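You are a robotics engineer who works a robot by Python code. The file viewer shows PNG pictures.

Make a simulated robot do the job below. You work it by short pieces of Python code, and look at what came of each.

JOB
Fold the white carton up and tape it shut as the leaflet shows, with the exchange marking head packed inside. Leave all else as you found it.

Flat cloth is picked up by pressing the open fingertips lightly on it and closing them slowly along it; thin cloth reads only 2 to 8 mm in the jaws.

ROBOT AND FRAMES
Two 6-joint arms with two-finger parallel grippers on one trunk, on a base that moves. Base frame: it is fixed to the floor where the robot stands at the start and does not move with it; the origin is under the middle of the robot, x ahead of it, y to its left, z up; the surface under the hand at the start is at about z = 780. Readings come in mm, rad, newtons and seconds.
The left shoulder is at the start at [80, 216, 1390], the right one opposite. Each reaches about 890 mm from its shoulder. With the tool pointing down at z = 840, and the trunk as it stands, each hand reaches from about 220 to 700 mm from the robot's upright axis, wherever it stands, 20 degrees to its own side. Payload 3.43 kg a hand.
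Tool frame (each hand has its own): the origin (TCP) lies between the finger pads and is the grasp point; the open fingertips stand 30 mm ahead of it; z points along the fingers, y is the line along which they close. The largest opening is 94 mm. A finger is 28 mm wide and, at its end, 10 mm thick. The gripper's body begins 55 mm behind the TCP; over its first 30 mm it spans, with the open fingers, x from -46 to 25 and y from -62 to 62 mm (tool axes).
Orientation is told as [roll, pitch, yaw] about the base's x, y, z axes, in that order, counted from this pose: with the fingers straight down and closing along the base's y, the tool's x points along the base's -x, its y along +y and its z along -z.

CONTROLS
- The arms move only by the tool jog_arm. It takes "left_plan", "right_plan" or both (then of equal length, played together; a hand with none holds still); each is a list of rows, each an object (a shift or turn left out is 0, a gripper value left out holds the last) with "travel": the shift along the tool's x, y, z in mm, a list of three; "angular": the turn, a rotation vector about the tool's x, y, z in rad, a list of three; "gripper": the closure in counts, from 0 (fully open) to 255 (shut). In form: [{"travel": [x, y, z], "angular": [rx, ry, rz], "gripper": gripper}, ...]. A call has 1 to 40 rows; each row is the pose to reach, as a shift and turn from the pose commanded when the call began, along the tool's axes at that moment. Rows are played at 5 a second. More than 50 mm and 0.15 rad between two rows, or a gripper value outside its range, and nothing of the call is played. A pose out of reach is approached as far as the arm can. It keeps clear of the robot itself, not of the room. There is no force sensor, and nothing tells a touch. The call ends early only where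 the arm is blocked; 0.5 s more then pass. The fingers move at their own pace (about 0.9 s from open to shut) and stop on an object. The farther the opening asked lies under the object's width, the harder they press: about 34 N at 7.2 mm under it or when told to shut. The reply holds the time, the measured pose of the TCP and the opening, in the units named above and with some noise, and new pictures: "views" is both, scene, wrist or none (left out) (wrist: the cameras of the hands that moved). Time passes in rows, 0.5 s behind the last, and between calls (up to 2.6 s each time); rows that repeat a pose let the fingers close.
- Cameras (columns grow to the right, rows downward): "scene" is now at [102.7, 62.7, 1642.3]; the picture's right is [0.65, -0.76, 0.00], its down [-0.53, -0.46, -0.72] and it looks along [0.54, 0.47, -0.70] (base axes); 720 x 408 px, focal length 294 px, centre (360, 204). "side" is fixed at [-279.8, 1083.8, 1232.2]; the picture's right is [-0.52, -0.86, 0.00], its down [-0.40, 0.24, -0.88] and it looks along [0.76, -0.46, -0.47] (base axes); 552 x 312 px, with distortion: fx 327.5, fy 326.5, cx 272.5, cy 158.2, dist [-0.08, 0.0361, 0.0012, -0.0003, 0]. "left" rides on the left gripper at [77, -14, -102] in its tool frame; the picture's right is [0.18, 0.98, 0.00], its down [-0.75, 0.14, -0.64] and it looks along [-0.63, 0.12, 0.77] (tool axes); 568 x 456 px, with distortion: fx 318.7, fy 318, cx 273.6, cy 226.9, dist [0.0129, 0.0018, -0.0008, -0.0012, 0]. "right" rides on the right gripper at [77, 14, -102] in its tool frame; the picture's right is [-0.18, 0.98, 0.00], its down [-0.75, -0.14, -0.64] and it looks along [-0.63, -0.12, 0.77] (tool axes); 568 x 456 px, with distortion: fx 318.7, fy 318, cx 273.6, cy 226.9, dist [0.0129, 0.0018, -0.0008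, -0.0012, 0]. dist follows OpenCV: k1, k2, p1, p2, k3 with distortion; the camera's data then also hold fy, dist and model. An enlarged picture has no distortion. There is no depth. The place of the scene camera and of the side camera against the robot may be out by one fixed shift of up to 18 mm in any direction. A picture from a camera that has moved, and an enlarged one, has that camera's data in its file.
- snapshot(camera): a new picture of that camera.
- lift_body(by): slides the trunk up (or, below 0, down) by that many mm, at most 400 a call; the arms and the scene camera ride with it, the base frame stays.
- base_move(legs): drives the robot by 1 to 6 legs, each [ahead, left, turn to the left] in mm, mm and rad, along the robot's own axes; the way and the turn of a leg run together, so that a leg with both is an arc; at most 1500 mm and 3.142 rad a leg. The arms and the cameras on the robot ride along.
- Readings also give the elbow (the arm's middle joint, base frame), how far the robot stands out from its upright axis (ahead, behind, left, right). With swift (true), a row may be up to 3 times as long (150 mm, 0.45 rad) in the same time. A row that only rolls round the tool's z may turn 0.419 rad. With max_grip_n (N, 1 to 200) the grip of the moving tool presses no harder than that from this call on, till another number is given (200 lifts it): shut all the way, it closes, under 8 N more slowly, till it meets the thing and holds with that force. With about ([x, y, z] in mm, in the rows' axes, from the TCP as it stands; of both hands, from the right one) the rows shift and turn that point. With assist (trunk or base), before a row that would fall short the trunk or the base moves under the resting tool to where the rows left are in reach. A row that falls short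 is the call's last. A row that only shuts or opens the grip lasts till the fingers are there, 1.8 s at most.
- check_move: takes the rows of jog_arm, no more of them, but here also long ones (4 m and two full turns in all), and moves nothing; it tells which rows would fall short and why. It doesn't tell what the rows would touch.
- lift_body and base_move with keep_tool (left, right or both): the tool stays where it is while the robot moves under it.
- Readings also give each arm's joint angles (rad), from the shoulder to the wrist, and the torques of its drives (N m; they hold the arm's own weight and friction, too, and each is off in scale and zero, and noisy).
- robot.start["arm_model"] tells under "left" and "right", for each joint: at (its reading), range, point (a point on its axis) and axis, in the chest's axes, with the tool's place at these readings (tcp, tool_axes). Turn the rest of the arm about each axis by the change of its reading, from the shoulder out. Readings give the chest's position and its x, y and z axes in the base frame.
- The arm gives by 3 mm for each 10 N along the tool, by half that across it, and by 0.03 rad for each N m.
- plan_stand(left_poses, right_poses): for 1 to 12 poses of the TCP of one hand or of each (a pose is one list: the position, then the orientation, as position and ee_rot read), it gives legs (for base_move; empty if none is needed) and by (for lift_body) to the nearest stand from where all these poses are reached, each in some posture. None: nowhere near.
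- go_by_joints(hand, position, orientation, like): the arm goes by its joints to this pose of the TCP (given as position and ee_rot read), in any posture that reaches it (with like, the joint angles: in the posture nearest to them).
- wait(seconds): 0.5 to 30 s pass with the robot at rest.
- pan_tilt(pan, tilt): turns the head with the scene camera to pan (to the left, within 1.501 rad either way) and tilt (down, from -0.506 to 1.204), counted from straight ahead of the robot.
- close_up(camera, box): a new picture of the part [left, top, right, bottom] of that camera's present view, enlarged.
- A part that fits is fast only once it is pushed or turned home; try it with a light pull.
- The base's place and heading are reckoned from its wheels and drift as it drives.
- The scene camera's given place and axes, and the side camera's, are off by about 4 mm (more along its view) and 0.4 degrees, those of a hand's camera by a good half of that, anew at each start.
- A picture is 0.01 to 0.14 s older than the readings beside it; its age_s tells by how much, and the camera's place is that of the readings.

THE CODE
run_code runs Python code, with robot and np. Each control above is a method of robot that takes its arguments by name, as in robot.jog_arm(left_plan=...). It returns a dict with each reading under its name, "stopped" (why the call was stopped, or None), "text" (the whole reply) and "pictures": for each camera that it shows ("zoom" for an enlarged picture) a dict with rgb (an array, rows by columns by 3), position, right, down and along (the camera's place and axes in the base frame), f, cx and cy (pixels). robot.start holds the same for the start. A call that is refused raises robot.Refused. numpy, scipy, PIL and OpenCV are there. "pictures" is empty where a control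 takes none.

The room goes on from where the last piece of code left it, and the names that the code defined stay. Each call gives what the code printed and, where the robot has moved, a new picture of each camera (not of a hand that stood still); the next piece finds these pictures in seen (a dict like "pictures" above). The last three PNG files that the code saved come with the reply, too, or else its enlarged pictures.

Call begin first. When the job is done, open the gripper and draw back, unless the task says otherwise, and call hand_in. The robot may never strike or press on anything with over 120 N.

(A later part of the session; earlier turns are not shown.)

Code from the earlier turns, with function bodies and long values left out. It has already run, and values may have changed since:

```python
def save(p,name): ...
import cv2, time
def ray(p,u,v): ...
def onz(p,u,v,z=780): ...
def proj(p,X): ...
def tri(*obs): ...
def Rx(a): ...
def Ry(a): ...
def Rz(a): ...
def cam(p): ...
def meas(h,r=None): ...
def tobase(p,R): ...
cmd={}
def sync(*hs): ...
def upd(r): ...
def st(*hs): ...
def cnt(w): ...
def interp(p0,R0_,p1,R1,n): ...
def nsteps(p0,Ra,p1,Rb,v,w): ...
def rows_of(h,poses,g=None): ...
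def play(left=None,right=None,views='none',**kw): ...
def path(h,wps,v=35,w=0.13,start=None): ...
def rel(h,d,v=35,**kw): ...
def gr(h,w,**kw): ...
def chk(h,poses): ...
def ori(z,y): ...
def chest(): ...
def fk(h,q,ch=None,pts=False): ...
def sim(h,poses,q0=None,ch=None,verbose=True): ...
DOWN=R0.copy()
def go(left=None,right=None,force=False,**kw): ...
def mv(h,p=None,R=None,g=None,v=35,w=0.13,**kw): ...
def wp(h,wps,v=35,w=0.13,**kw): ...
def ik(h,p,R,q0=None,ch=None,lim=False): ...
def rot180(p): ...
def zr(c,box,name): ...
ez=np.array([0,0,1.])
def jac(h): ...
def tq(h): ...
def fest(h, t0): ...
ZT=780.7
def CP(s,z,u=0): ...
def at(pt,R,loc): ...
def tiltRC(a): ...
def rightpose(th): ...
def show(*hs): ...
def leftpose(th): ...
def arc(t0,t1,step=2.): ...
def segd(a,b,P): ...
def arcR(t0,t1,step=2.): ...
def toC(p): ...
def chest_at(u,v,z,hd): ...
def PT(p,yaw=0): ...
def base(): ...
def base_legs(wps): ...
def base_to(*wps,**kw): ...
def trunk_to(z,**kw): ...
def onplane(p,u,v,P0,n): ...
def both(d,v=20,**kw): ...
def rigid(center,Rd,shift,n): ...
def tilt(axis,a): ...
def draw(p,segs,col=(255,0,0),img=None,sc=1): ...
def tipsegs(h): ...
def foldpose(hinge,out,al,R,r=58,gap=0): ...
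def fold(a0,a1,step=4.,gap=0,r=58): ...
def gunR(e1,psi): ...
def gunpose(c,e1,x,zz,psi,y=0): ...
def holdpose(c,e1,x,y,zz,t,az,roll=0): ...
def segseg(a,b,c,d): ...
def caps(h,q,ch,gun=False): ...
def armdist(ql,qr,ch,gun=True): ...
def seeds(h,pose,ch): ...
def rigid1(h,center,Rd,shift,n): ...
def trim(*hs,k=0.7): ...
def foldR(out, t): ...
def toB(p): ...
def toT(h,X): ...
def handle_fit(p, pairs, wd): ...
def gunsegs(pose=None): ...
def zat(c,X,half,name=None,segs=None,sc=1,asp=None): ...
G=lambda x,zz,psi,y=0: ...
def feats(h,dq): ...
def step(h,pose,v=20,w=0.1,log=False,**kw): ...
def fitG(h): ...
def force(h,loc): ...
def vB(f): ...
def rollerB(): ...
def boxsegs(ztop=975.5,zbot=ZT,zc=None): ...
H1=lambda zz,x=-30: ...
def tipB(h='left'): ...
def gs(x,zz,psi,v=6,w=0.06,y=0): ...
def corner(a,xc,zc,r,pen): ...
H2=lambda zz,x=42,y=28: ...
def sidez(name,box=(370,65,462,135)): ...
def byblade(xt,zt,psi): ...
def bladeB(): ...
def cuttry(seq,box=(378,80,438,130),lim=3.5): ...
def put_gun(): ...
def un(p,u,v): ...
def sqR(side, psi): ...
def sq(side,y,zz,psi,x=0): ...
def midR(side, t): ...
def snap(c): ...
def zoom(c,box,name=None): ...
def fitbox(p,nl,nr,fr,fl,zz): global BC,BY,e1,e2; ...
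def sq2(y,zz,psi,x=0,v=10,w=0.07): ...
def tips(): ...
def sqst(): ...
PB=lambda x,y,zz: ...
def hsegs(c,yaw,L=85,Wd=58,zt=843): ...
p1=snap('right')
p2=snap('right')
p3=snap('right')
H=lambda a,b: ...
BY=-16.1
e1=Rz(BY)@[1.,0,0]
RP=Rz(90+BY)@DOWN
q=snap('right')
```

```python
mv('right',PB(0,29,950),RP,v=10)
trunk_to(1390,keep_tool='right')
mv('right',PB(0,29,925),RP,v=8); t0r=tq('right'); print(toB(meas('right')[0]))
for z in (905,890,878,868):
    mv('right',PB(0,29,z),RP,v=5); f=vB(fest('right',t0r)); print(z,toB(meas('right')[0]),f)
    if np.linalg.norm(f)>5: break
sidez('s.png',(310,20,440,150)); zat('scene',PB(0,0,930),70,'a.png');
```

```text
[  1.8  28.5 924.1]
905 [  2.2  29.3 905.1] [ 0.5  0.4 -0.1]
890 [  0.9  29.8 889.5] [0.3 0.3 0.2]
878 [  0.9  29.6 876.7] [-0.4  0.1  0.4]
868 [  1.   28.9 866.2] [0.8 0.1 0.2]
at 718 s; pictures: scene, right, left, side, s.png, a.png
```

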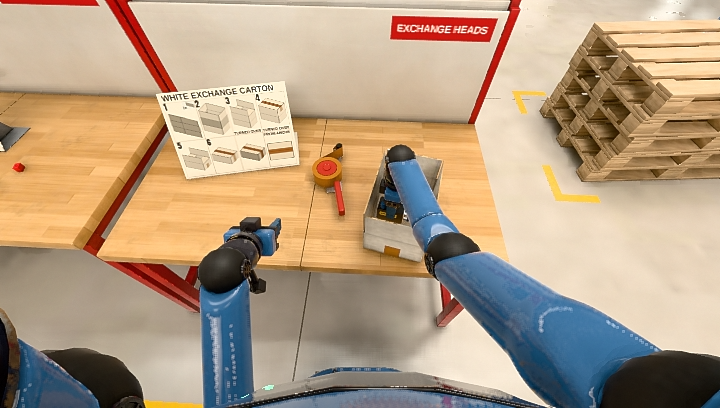

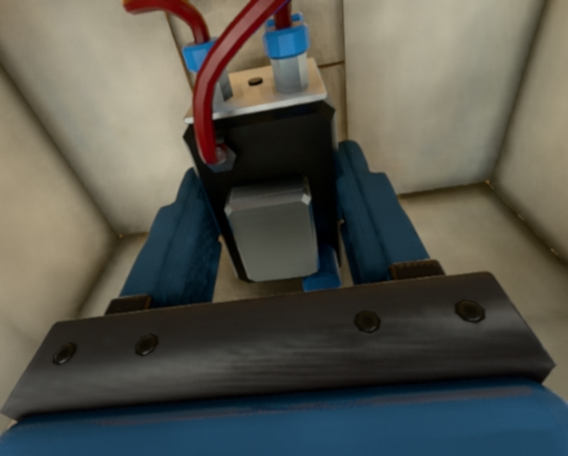

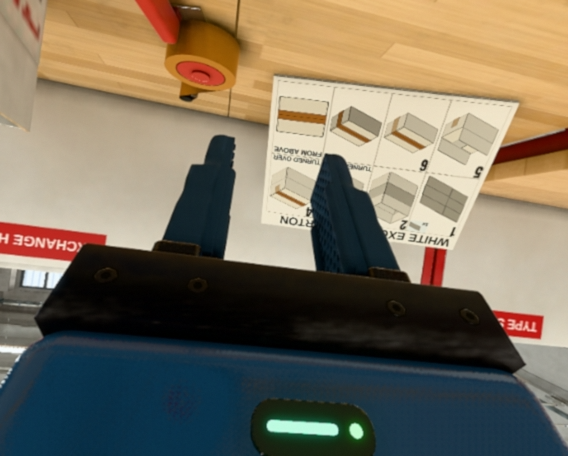

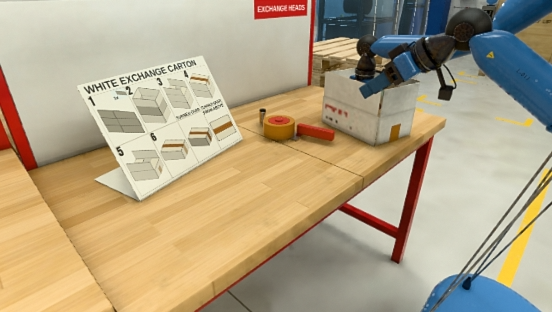

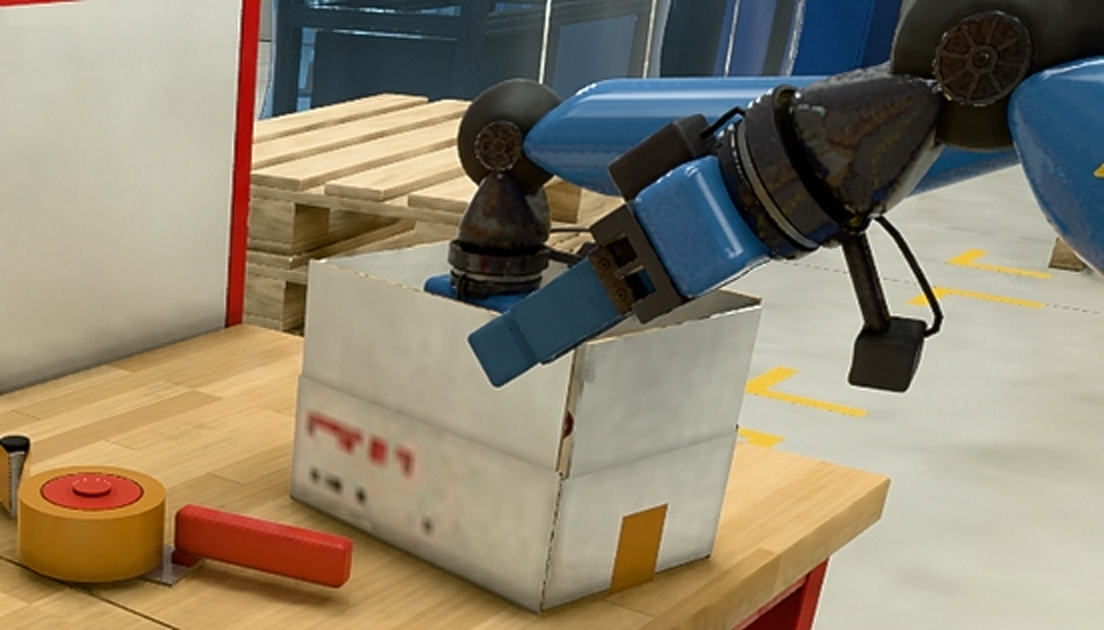

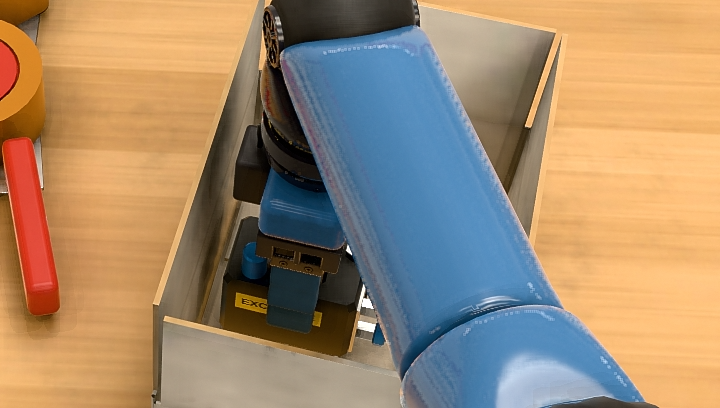

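```python
for z in (863,860,858,856,854,852.5,851,849.5,848):
    mv('right',PB(0,29,z),RP,v=3); f=vB(fest('right',t0r)); print(z,toB(meas('right')[0]),f)
    if f[2]<-4.3: break
```

```text
863 [  0.5  30.  862.5] [0.2 0.3 0. ]
860 [  0.8  29.2 859.1] [0.1 0.2 0.7]
858 [  0.3  29.4 857.3] [0.3 0.  0.8]
856 [  1.1  28.  857.4] [ 0.8  0.2 -0.7]
854 [  1.1  29.5 854.6] [ 0.7 -0.3  0.6]
852.5 [  1.   28.6 852.8] [ 0.4 -0.3  1.2]
851 [  0.5  30.5 851.9] [0.4 0.2 0.1]
849.5 [  2.   29.7 849.5] [ 1.7  0.1 -2.6]
848 [  2.1  29.8 849.4] [ 2.3  1.4 -5.9]
at 723 s; pictures: scene, right, side
```

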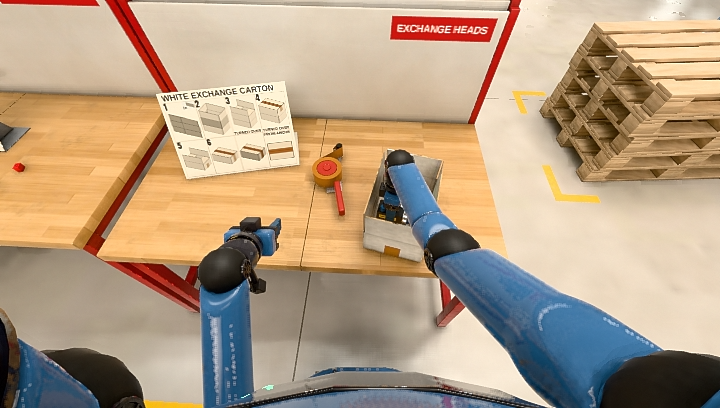

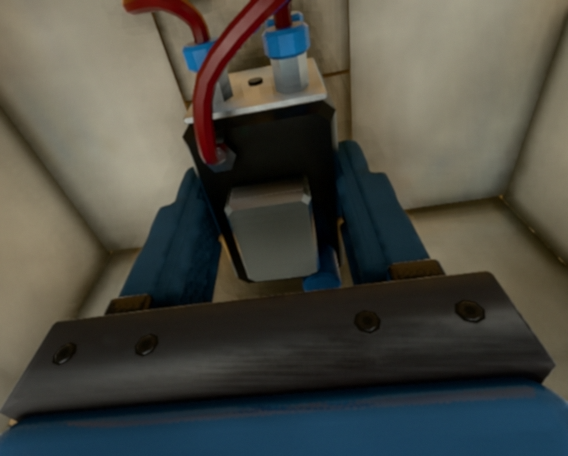

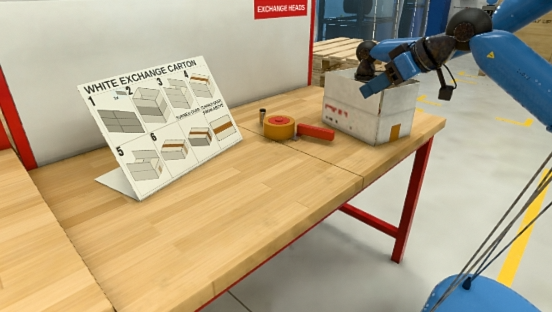

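```python
print(gr('right',80)); 
mv('right',PB(0,29,900),RP,v=8); q1=snap('right')
mv('right',PB(0,29,985),RP,v=15)
trunk_to(1470); st('right')
save(q1['rgb'],'a.png')
```

```text
79.7
right p [ 518.4  101.1 1063. ] err [0. 0. 0.] aerr [0. 0. 0.] w 79.7 z [0.0, 0.0, -1.0] y [-0.96, 0.27, -0.0] q [-0.22, 0.67, 0.0, 1.2, -0.0, -1.88, -1.09]
at 728 s; pictures: scene, right, left, side, a.png
```

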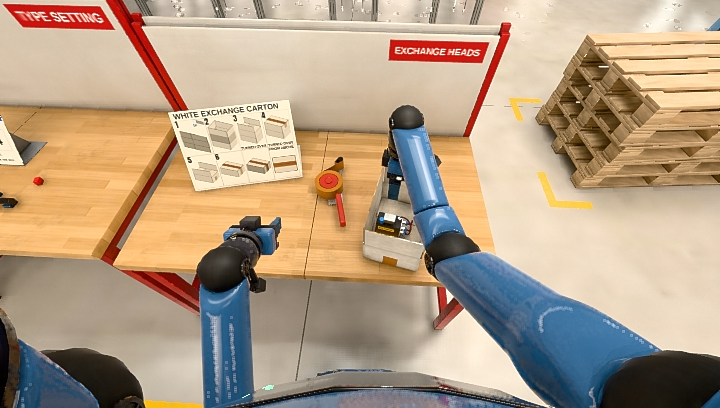

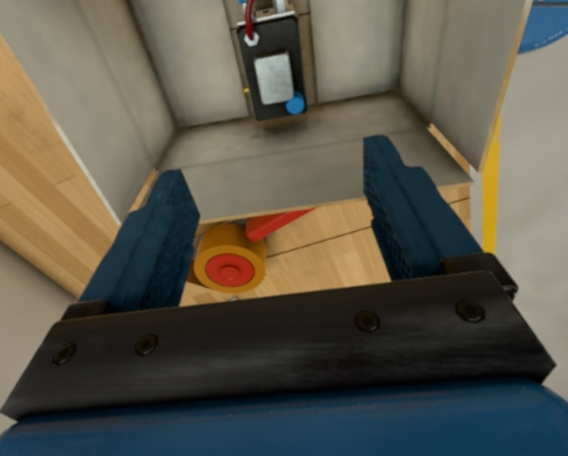

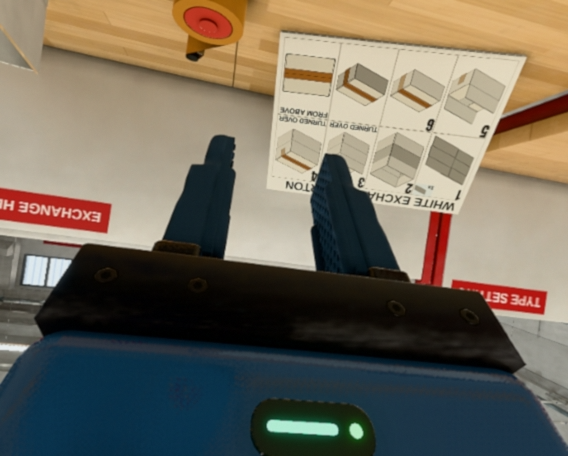

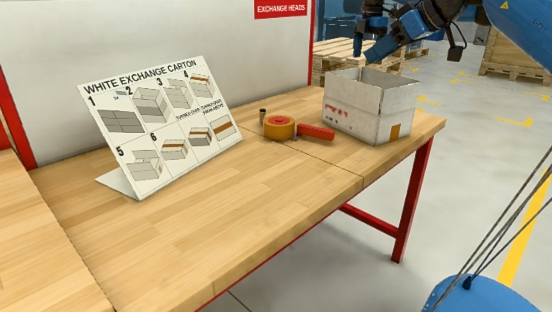

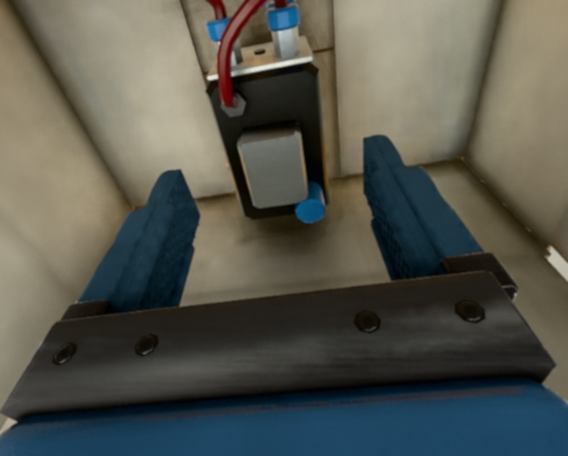

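```python
HN=PB(-130.3,0,880); HF=PB(130.3,0,880)
print(robot.start['arm_model']['left'] if 0 else '')
res=[]
for tL in (20,30):
 for tR in (0,-10):
  RLf=foldR(-e1,tL); RRf=foldR(-e1,-tR)
  als=(-15,0,30,60,90,119)
  PL=[foldpose(HN,-e1,a,RLf,62) for a in als]; PR=[foldpose(HF,e1,a,RRf,62) for a in als]
  PL=[(PL[0][0]+ez*60,RLf)]+PL; PR=[(PR[0][0]+ez*60,RRf)]+PR
  for hd in (0,12,25):
   for u in (-60,-20,20):
    for v in (-20,40,100):
     for zc in (1380,1440):
      ch=chest_at(u,v,zc,hd)
      ml,ql=sim('left',PL,ch=ch,verbose=False)
      if ml<0.05: continue
      mr,qr=sim('right',PR,ch=ch,verbose=False)
      if mr<0.05: continue
      d=min(armdist(a,b,ch,False) for a,b in zip(ql,qr))
      res.append((round(min(ml,mr),2),round(ml,2),round(mr,2),round(d),tL,tR,hd,u,v,zc))
res.sort(reverse=True)
for r_ in res[:30]: print(r_)
```

```text
(np.float64(0.38), np.float64(0.38), np.float64(0.38), 20, 30, -10, 12, -60, 40, 1440)
(np.float64(0.34), np.float64(0.43), np.float64(0.34), 20, 30, -10, 12, -60, 100, 1440)
(np.float64(0.34), np.float64(0.34), np.float64(0.37), 20, 30, -10, 0, -60, 100, 1440)
(np.float64(0.33), np.float64(0.33), np.float64(0.46), 20, 30, -10, 12, -60, -20, 1440)
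(np.float64(0.3), np.float64(0.43), np.float64(0.3), 39, 30, 0, 12, -60, 100, 1440)
(np.float64(0.29), np.float64(0.45), np.float64(0.29), 20, 30, -10, 25, -60, -20, 1440)
(np.float64(0.27), np.float64(0.29), np.float64(0.27), 20, 30, -10, 12, -20, 40, 1440)
(np.float64(0.26), np.float64(0.26), np.float64(0.36), 20, 30, -10, 0, -20, 100, 1440)
(np.float64(0.26), np.float64(0.26), np.float64(0.34), 44, 30, 0, 0, -20, 100, 1440)
(np.float64(0.25), np.float64(0.46), np.float64(0.25), 20, 30, -10, 25, -60, 40, 1440)
(np.float64(0.25), np.float64(0.38), np.float64(0.25), 44, 30, 0, 12, -60, 40, 1440)
(np.float64(0.25), np.float64(0.25), np.float64(0.25), 3, 20, -10, 25, -60, 40, 1440)
(np.float64(0.24), np.float64(0.45), np.float64(0.24), 44, 30, 0, 25, -60, -20, 1440)
(np.float64(0.24), np.float64(0.37), np.float64(0.24), 20, 30, -10, 12, -20, 100, 1440)
(np.float64(0.24), np.float64(0.24), np.float64(0.33), 20, 30, -10, 12, -20, -20, 1440)
(np.float64(0.24), np.float64(0.24), np.float64(0.29), 44, 30, 0, 12, -20, -20, 1440)
(np.float64(0.24), np.float64(0.24), np.float64(0.29), 3, 20, -10, 25, -60, -20, 1440)
(np.float64(0.24), np.float64(0.24), np.float64(0.24), 27, 20, 0, 25, -60, -20, 1440)
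(np.float64(0.23), np.float64(0.46), np.float64(0.23), 11, 30, -10, 25, -60, 100, 1440)
(np.float64(0.23), np.float64(0.27), np.float64(0.23), -10, 20, -10, 25, -60, 100, 1440)
(np.float64(0.22), np.float64(0.29), np.float64(0.22), 44, 30, 0, 12, -20, 40, 1440)
(np.float64(0.22), np.float64(0.23), np.float64(0.22), 20, 30, -10, 12, -60, 40, 1380)
(np.float64(0.22), np.float64(0.22), np.float64(0.46), 3, 20, -10, 12, -60, -20, 1440)
(np.float64(0.22), np.float64(0.22), np.float64(0.38), 3, 20, -10, 12, -60, 40, 1440)
(np.float64(0.22), np.float64(0.22), np.float64(0.34), -3, 20, -10, 12, -60, 100, 1440)
(np.float64(0.22), np.float64(0.22), np.float64(0.3), 15, 20, 0, 12, -60, 100, 1440)
(np.float64(0.22), np.float64(0.22), np.float64(0.25), 27, 20, 0, 12, -60, 40, 1440)
(np.float64(0.21), np.float64(0.37), np.float64(0.21), 20, 30, -10, 25, -20, -20, 1440)
(np.float64(0.21), np.float64(0.22), np.float64(0.21), 3, 20, -10, 25, -20, -20, 1440)
(np.float64(0.21), np.float64(0.21), np.float64(0.41), 3, 20, -10, 0, -20, 40, 1440)
at 728 s; pictures: none, as the robot has not moved
```

```python
base_to((-60,100,10)); st()
RRf=foldR(-e1,0); RLf=foldR(-e1,30)
pr=path('right',[(PB(150,0,1060),RRf)],v=30,w=0.13); sim('right',pr)
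go(right=pr); gr('right',70); st('right')
q=snap('right'); save(draw(q,boxsegs(970)+boxsegs(880),(0,255,0),sc=2),'a.png')
zat('scene',PB(0,0,900),80,'b.png',segs=boxsegs(972),sc=1.5);
```

```text
base (array([-63.2,  99.4,   0. ]), np.float64(9.91216985576324))
left p [ 337.5  404.1 1124.8] err [0. 0. 0.] aerr [0. 0. 0.] w 40.2 z [0.76, 0.13, -0.64] y [-0.17, 0.99, -0.0] q [0.07, -0.32, 0.0, 2.48, 0.06, -1.28, -0.06]
right p [ 583.3  119.  1060.9] err [0. 0. 0.] aerr [0. 0. 0.] w 79.7 z [0.0, -0.0, -1.0] y [-1.0, 0.09, -0.0] q [-0.22, 0.68, 0.0, 1.2, -0.0, -1.88, -1.09]
right sim: n 14 margin 0.14 at (0, 5) err 0.000 jump 0.11 elbow zmin 1209 q_end [-0.04, 0.84, 0.0, 0.89, -0.0, -1.73, 0.49]
right p [ 653.6   29.5 1062.3] err [-1.5 -0.9  2.3] aerr [ 0.  -0.1  0.1] w 69.8 z [0.0, 0.0, -1.0] y [0.28, 0.96, 0.0] q [-0.04, 0.83, 0.0, 0.92, 0.0, -1.74, 0.49]
at 735 s; pictures: scene, right, left, side, a.png, b.png
```

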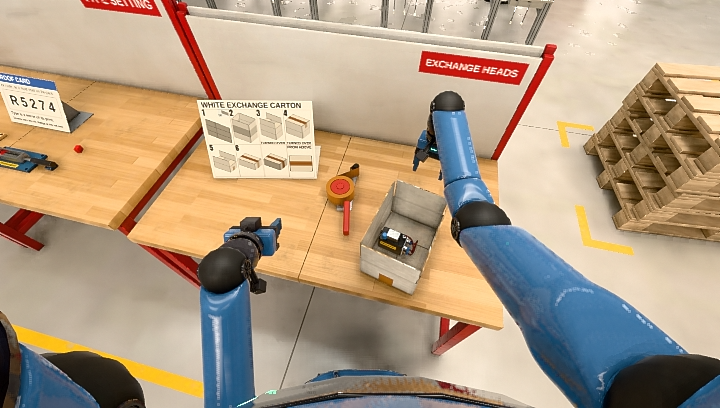

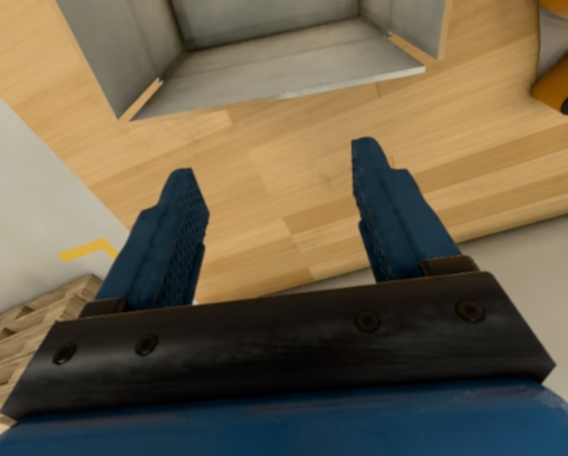

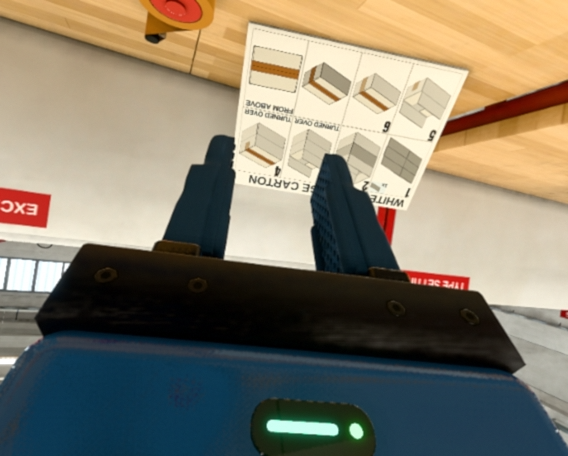

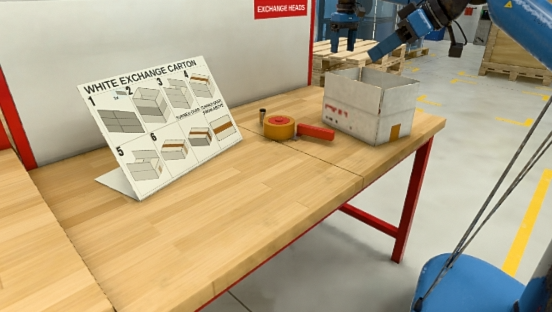

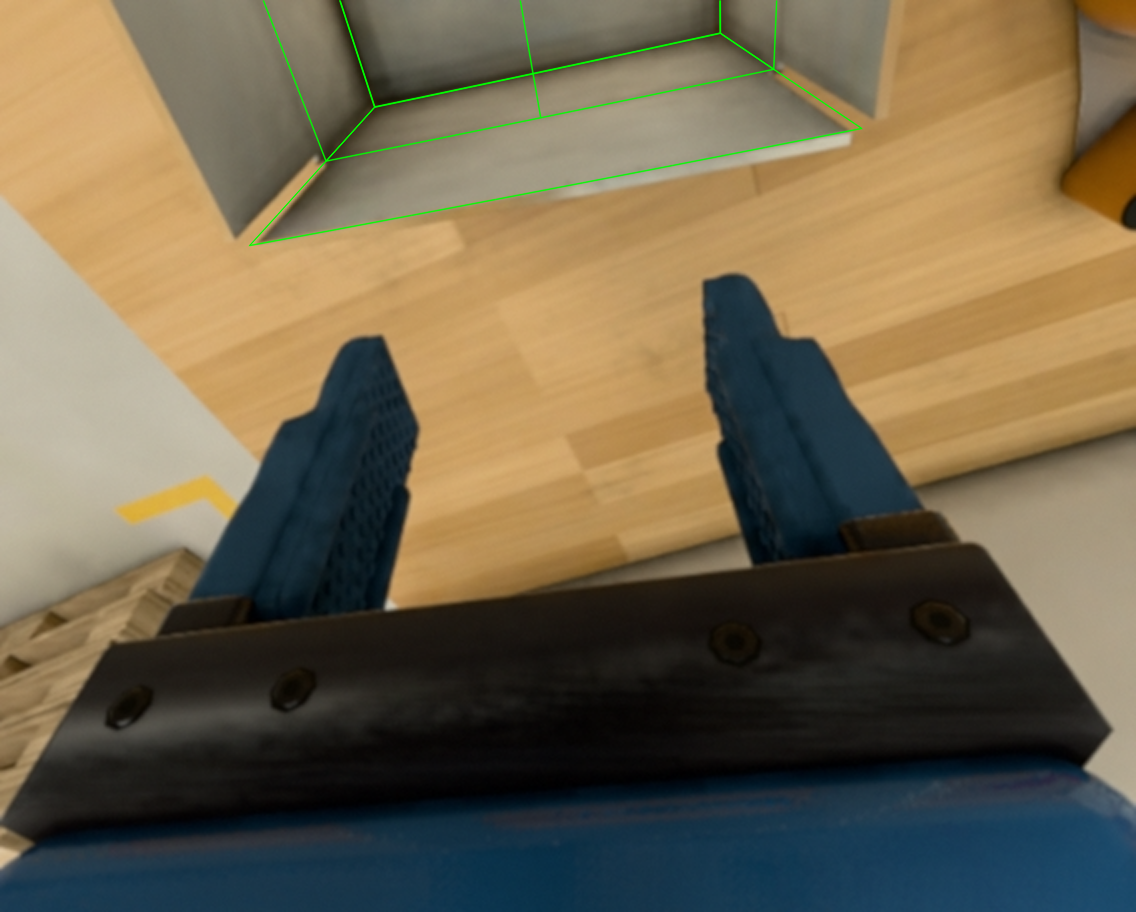

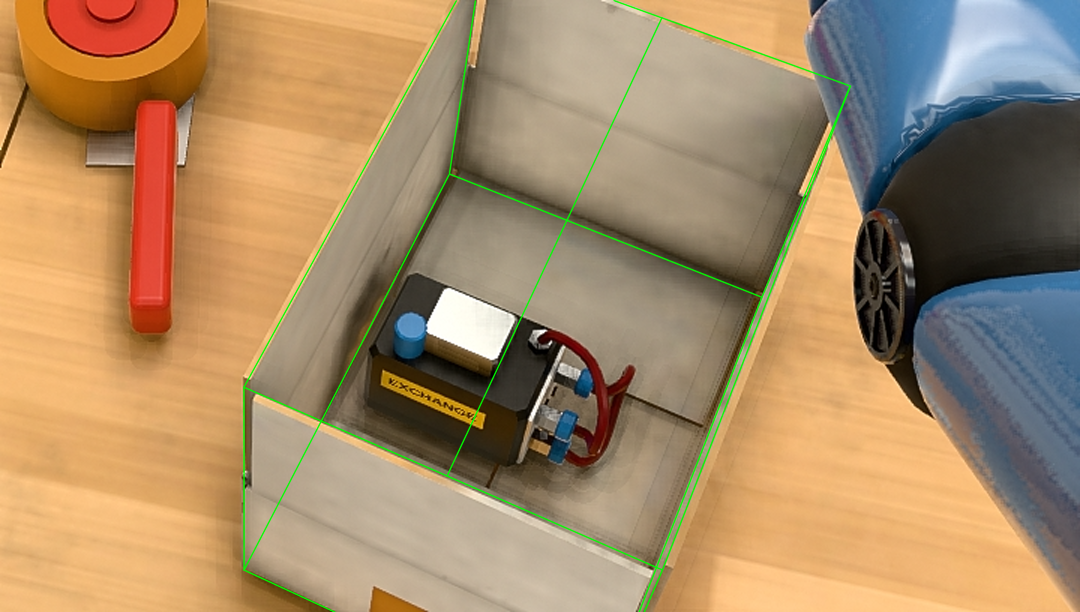

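```python
trunk_to(1440)
HL,HR,oL=HN,HF,-e1
SL=foldpose(HL,oL,-18,RLf,62); SR=foldpose(HR,-oL,-18,RRf,62)
pl=path('left',[(SL[0]+ez*75,RLf,cnt(70))],v=30,w=0.1); pr=path('right',[(SR[0]+ez*50,RRf)],v=20)
m,ql=sim('left',pl); m,qr=sim('right',pr); print(min(armdist(a,qr[-1],chest(),False) for a in ql))
go(left=pl,right=pr)
go(left=path('left',[SL],v=15),right=path('right',[SR],v=15)); st()
sidez('s.png',(300,20,480,150)); zat('scene',PB(0,0,930),110,'b.png',sc=1.5);
```

```text
left sim: n 10 margin 0.10 at (0, 3) err 0.000 jump 0.11 elbow zmin 1077 q_end [-0.77, -0.03, 0.0, 2.15, -0.16, -1.62, 0.27]
right sim: n 2 margin 0.33 at (0, 5) err 0.000 jump 0.11 elbow zmin 1233 q_end [-0.03, 0.9, 0.0, 0.71, -0.0, -1.61, 0.48]
95.74124208839817
left p [341.4 121.3 959.8] err [ 1.2  0.  -0.8] aerr [ 0.2  0.  -0.2] w 70.2 z [0.48, -0.14, -0.87] y [0.28, 0.96, 0.0] q [-0.77, -0.09, 0.0, 1.97, -0.16, -1.38, 0.3]
right p [666.2  25.5 964.1] err [-0.8 -1.5 -0.7] aerr [ 0.   0.1 -0.2] w 69.8 z [-0.0, 0.0, -1.0] y [0.28, 0.96, 0.0] q [-0.02, 0.95, 0.0, 0.45, 0.0, -1.4, 0.48]
at 740 s; pictures: scene, right, left, side, s.png, b.png
```

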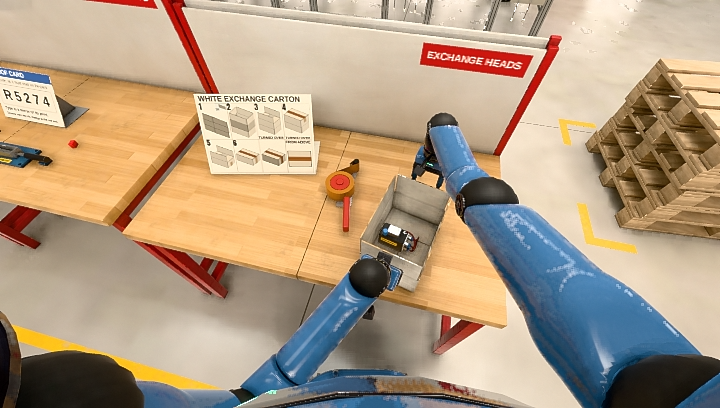

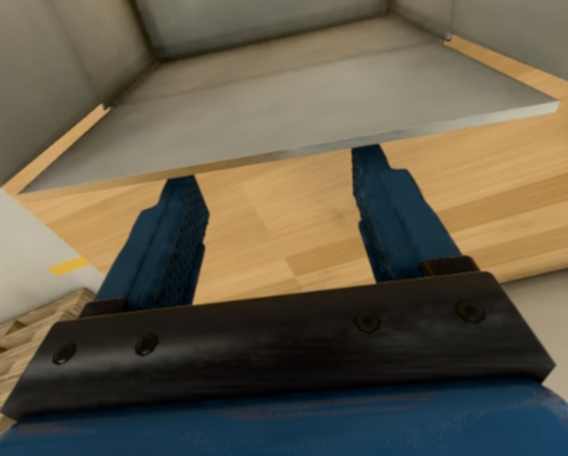

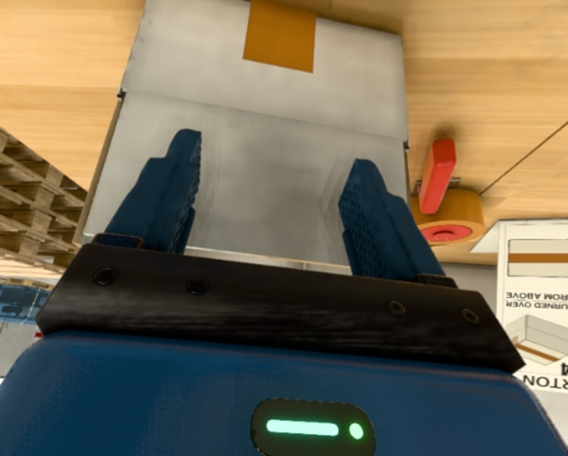

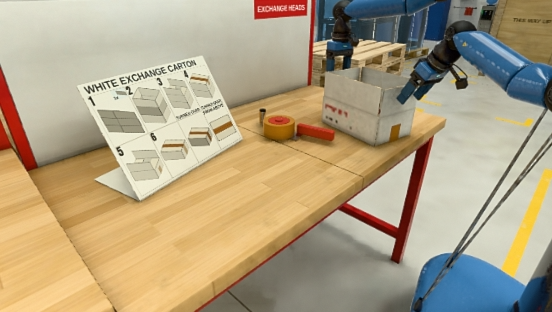

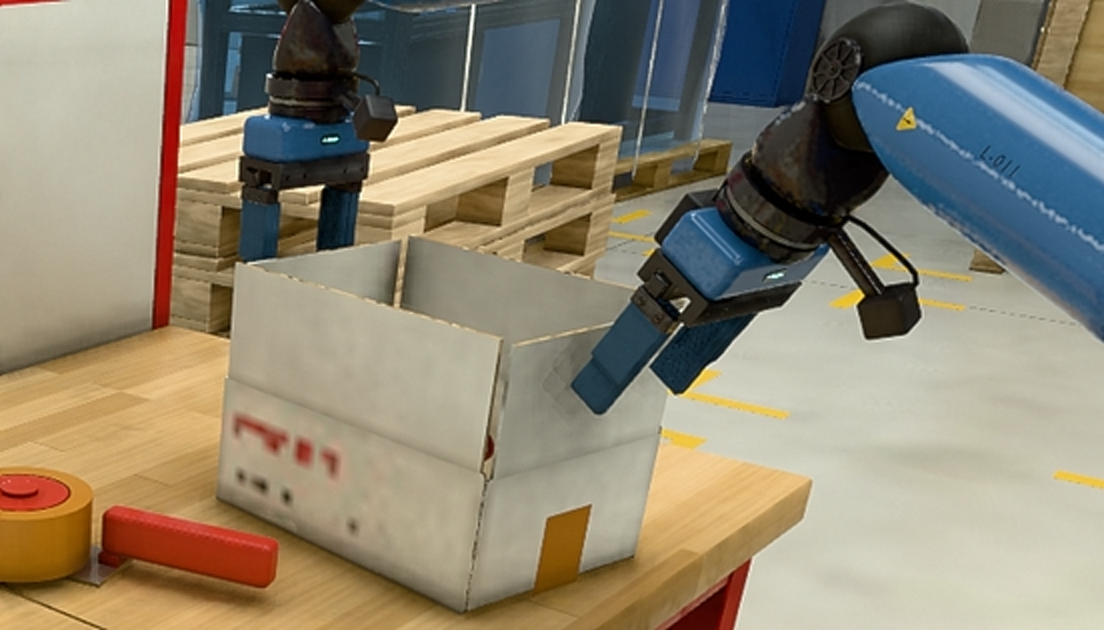

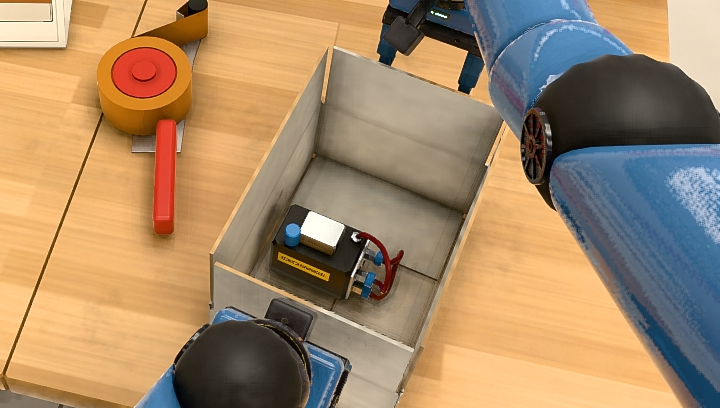

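```python
tl=tq('left'); tr=tq('right')
fold(-18,-6,r=62); tl=tq('left'); tr=tq('right')
fold(-6,20,r=62); fold(20,40,r=62); fold(40,60,r=62)
sidez('s.png',(300,20,480,150)); zat('scene',PB(0,0,930),110,'b.png',segs=boxsegs(880),sc=1.5);
```

```text
-6 eL [ 2.5 -1.1 -0.2] eR [-1.1  0.1 -2.4] FL [ 1.1 -0.8 -0.4] FR [ 0.4  0.6 -0.4]
20 eL [-0.  -0.8  0. ] eR [ 1.7 -0.5  1.3] FL [ 6.6 -2.8  0.4] FR [-5.1  0.8 -2.3]
40 eL [ 0.5 -0.8  1.2] eR [ 0.7 -0.7  1.5] FL [ 9.1 -3.3 -2.4] FR [-5.3  0.6 -3.9]
60 eL [0.7 0.2 2.2] eR [-0.1 -0.4  0. ] FL [ 9.5 -3.1 -3.8] FR [-7.1  0.6 -2.9]
at 745 s; pictures: scene, right, left, side, s.png, b.png
```

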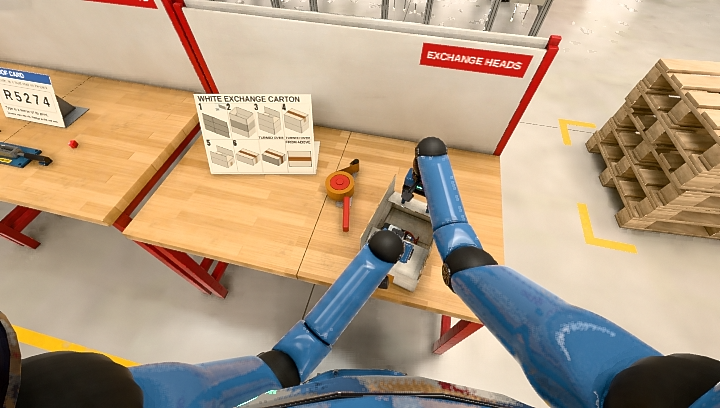

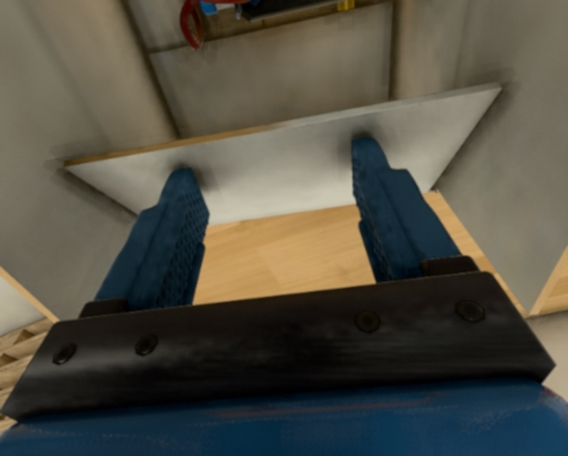

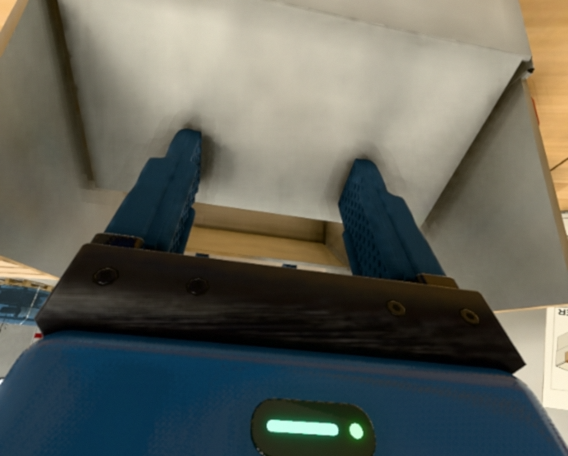

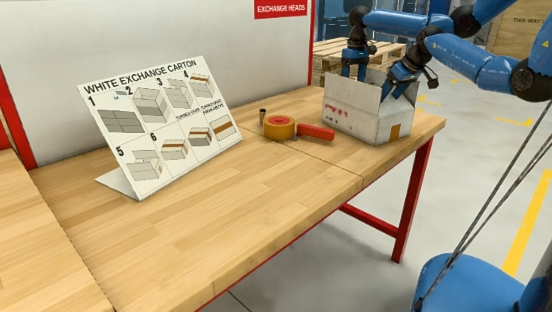

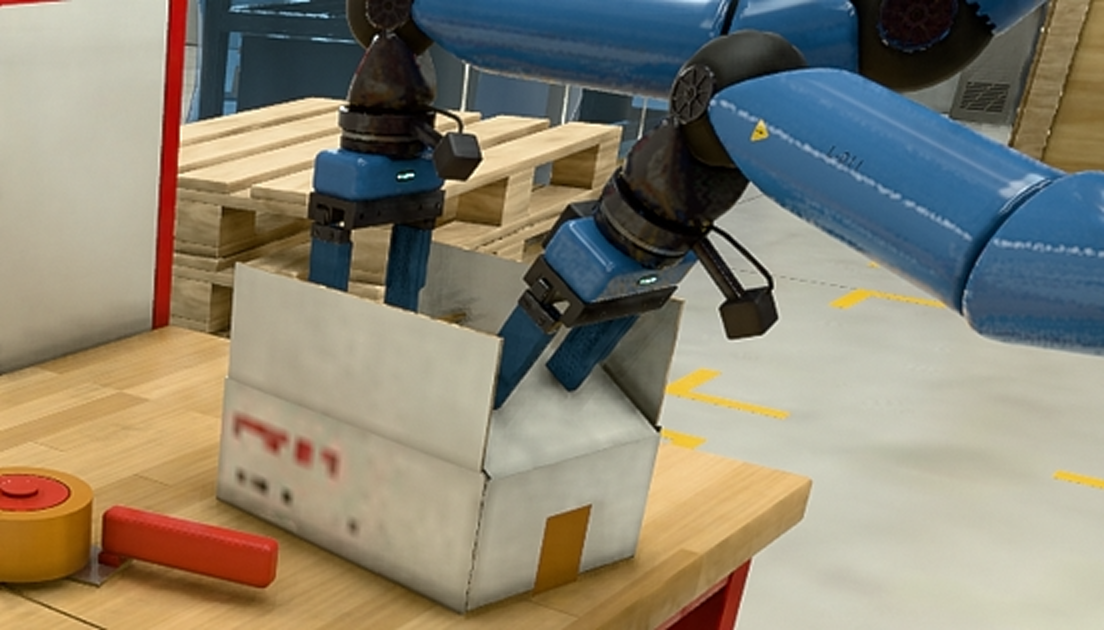

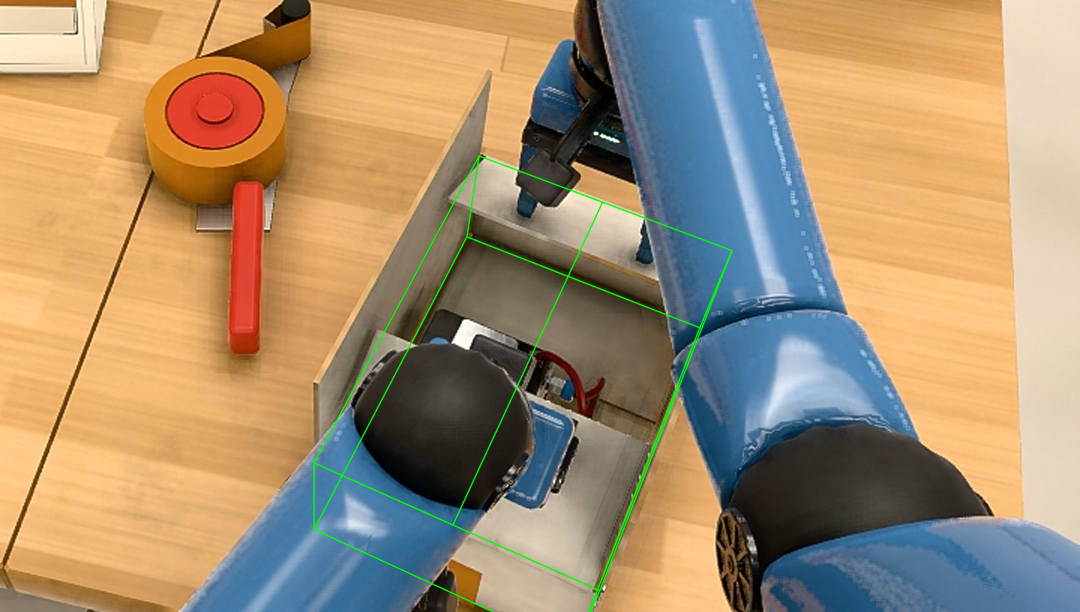

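```python
fold(60,80,r=62); fold(80,95,r=60); fold(95,108,r=58); fold(108,119,r=58)
upd(robot.wait(seconds=1.0))
sidez('s.png',(300,20,480,150));
```

```text
80 eL [ 0.4 -1.3  3.4] eR [-0.3  0.5  1.1] FL [10.5 -5.2 -6.8] FR [-5.6  0.5 -4.1]
95 eL [ 1.2 -1.3  3.3] eR [-1.1  0.9  1.4] FL [ 9.7 -5.8 -9.5] FR [-1.5 -1.6 -6.3]
108 eL [2.9 0.1 3.1] eR [-1.3  1.3  1.9] FL [ 8.4 -5.6 -8.4] FR [ 0.2 -2.8 -6.1]
119 eL [ 3.  -2.   2.8] eR [-1.9  1.6  2.4] FL [  9.6  -4.8 -11.4] FR [ 1.8 -3.3 -6.6]
at 751 s; pictures: scene, right, left, side, s.png
```

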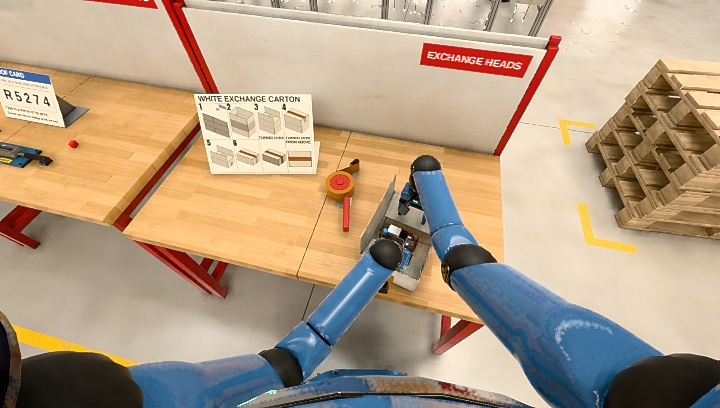

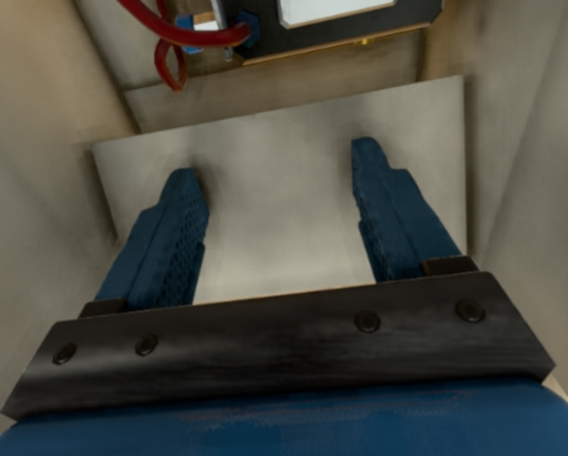

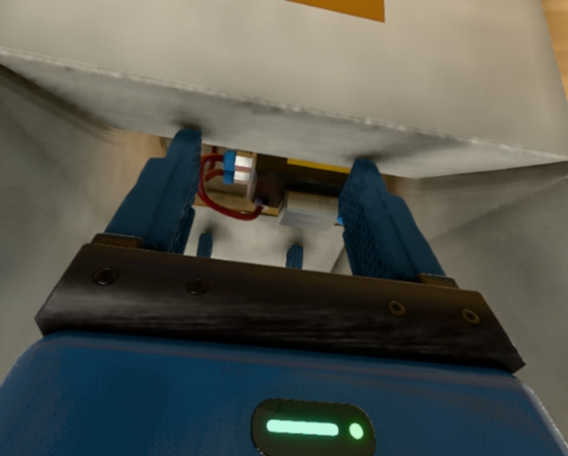

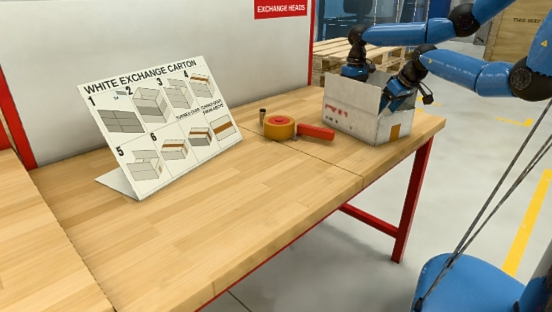

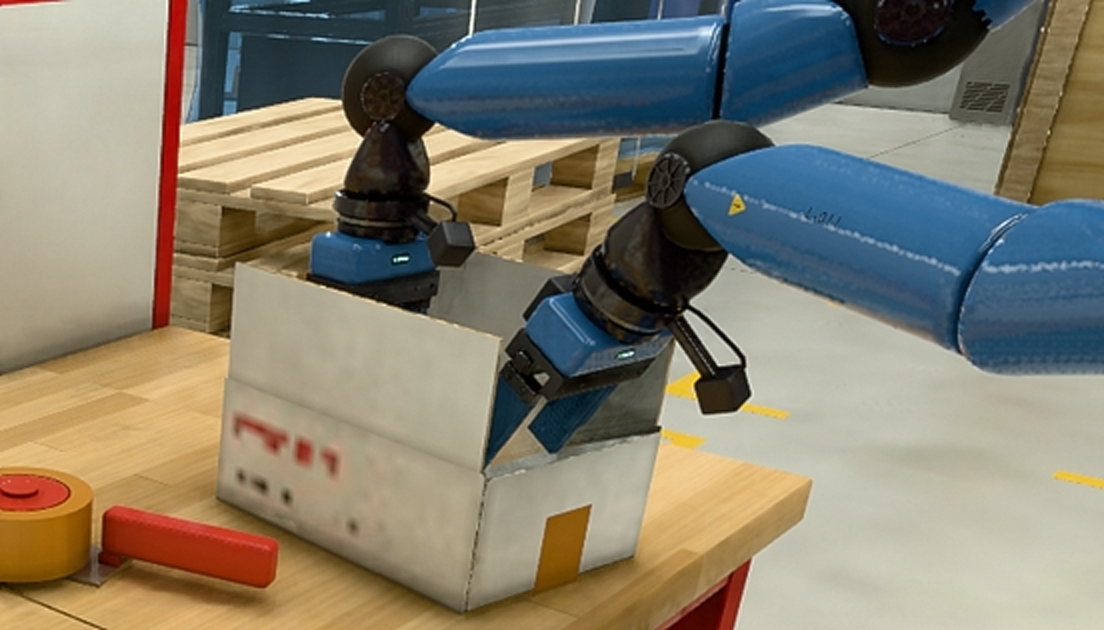

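```python
fold(119,90,r=58,step=5); fold(90,65,r=58,step=5)
qr1=snap('right'); ql1=snap('left')
pl=path('left',[(cmd['left'][0]+ez*40-e1*20,None),(cmd['left'][0]+ez*100-e1*80,None)],v=20); pr=path('right',[(cmd['right'][0]+ez*90,None)],v=18)
go(left=pl,right=pr); st()
qr2=snap('right'); ql2=snap('left')
save(np.hstack([qr1['rgb'],qr2['rgb']]),'a.png'); save(np.hstack([ql1['rgb'],ql2['rgb']]),'b.png'); sidez('s.png',(300,20,480,150));
```

```text
90 eL [ 0.9 -0.2  0.5] eR [-1.2 -0.1 -0.8] FL [ 7.3 -4.4 -5.5] FR [-2.5 -1.3 -2.4]
65 eL [ 1.7 -0.9 -1.7] eR [-0.7  0.2 -0.2] FL [ 4.5 -2.2 -0.9] FR [-2.3 -0.3 -2.9]
left p [ 344.3  120.7 1034. ] err [0.4 0.4 1. ] aerr [ 0.1  0.1 -0.2] w 70.1 z [0.48, -0.14, -0.87] y [0.28, 0.96, 0.0] q [-0.77, -0.02, 0.0, 2.14, -0.15, -1.62, 0.26]
right p [ 589.    50.8 1030.4] err [ 0.4  1.2 -0.4] aerr [ 0.1  0.1 -0.2] w 69.8 z [-0.0, 0.0, -1.0] y [0.28, 0.96, 0.0] q [-0.1, 0.63, 0.0, 1.28, 0.0, -1.91, 0.56]
at 756 s; pictures: scene, right, left, side, a.png, b.png, s.png
```

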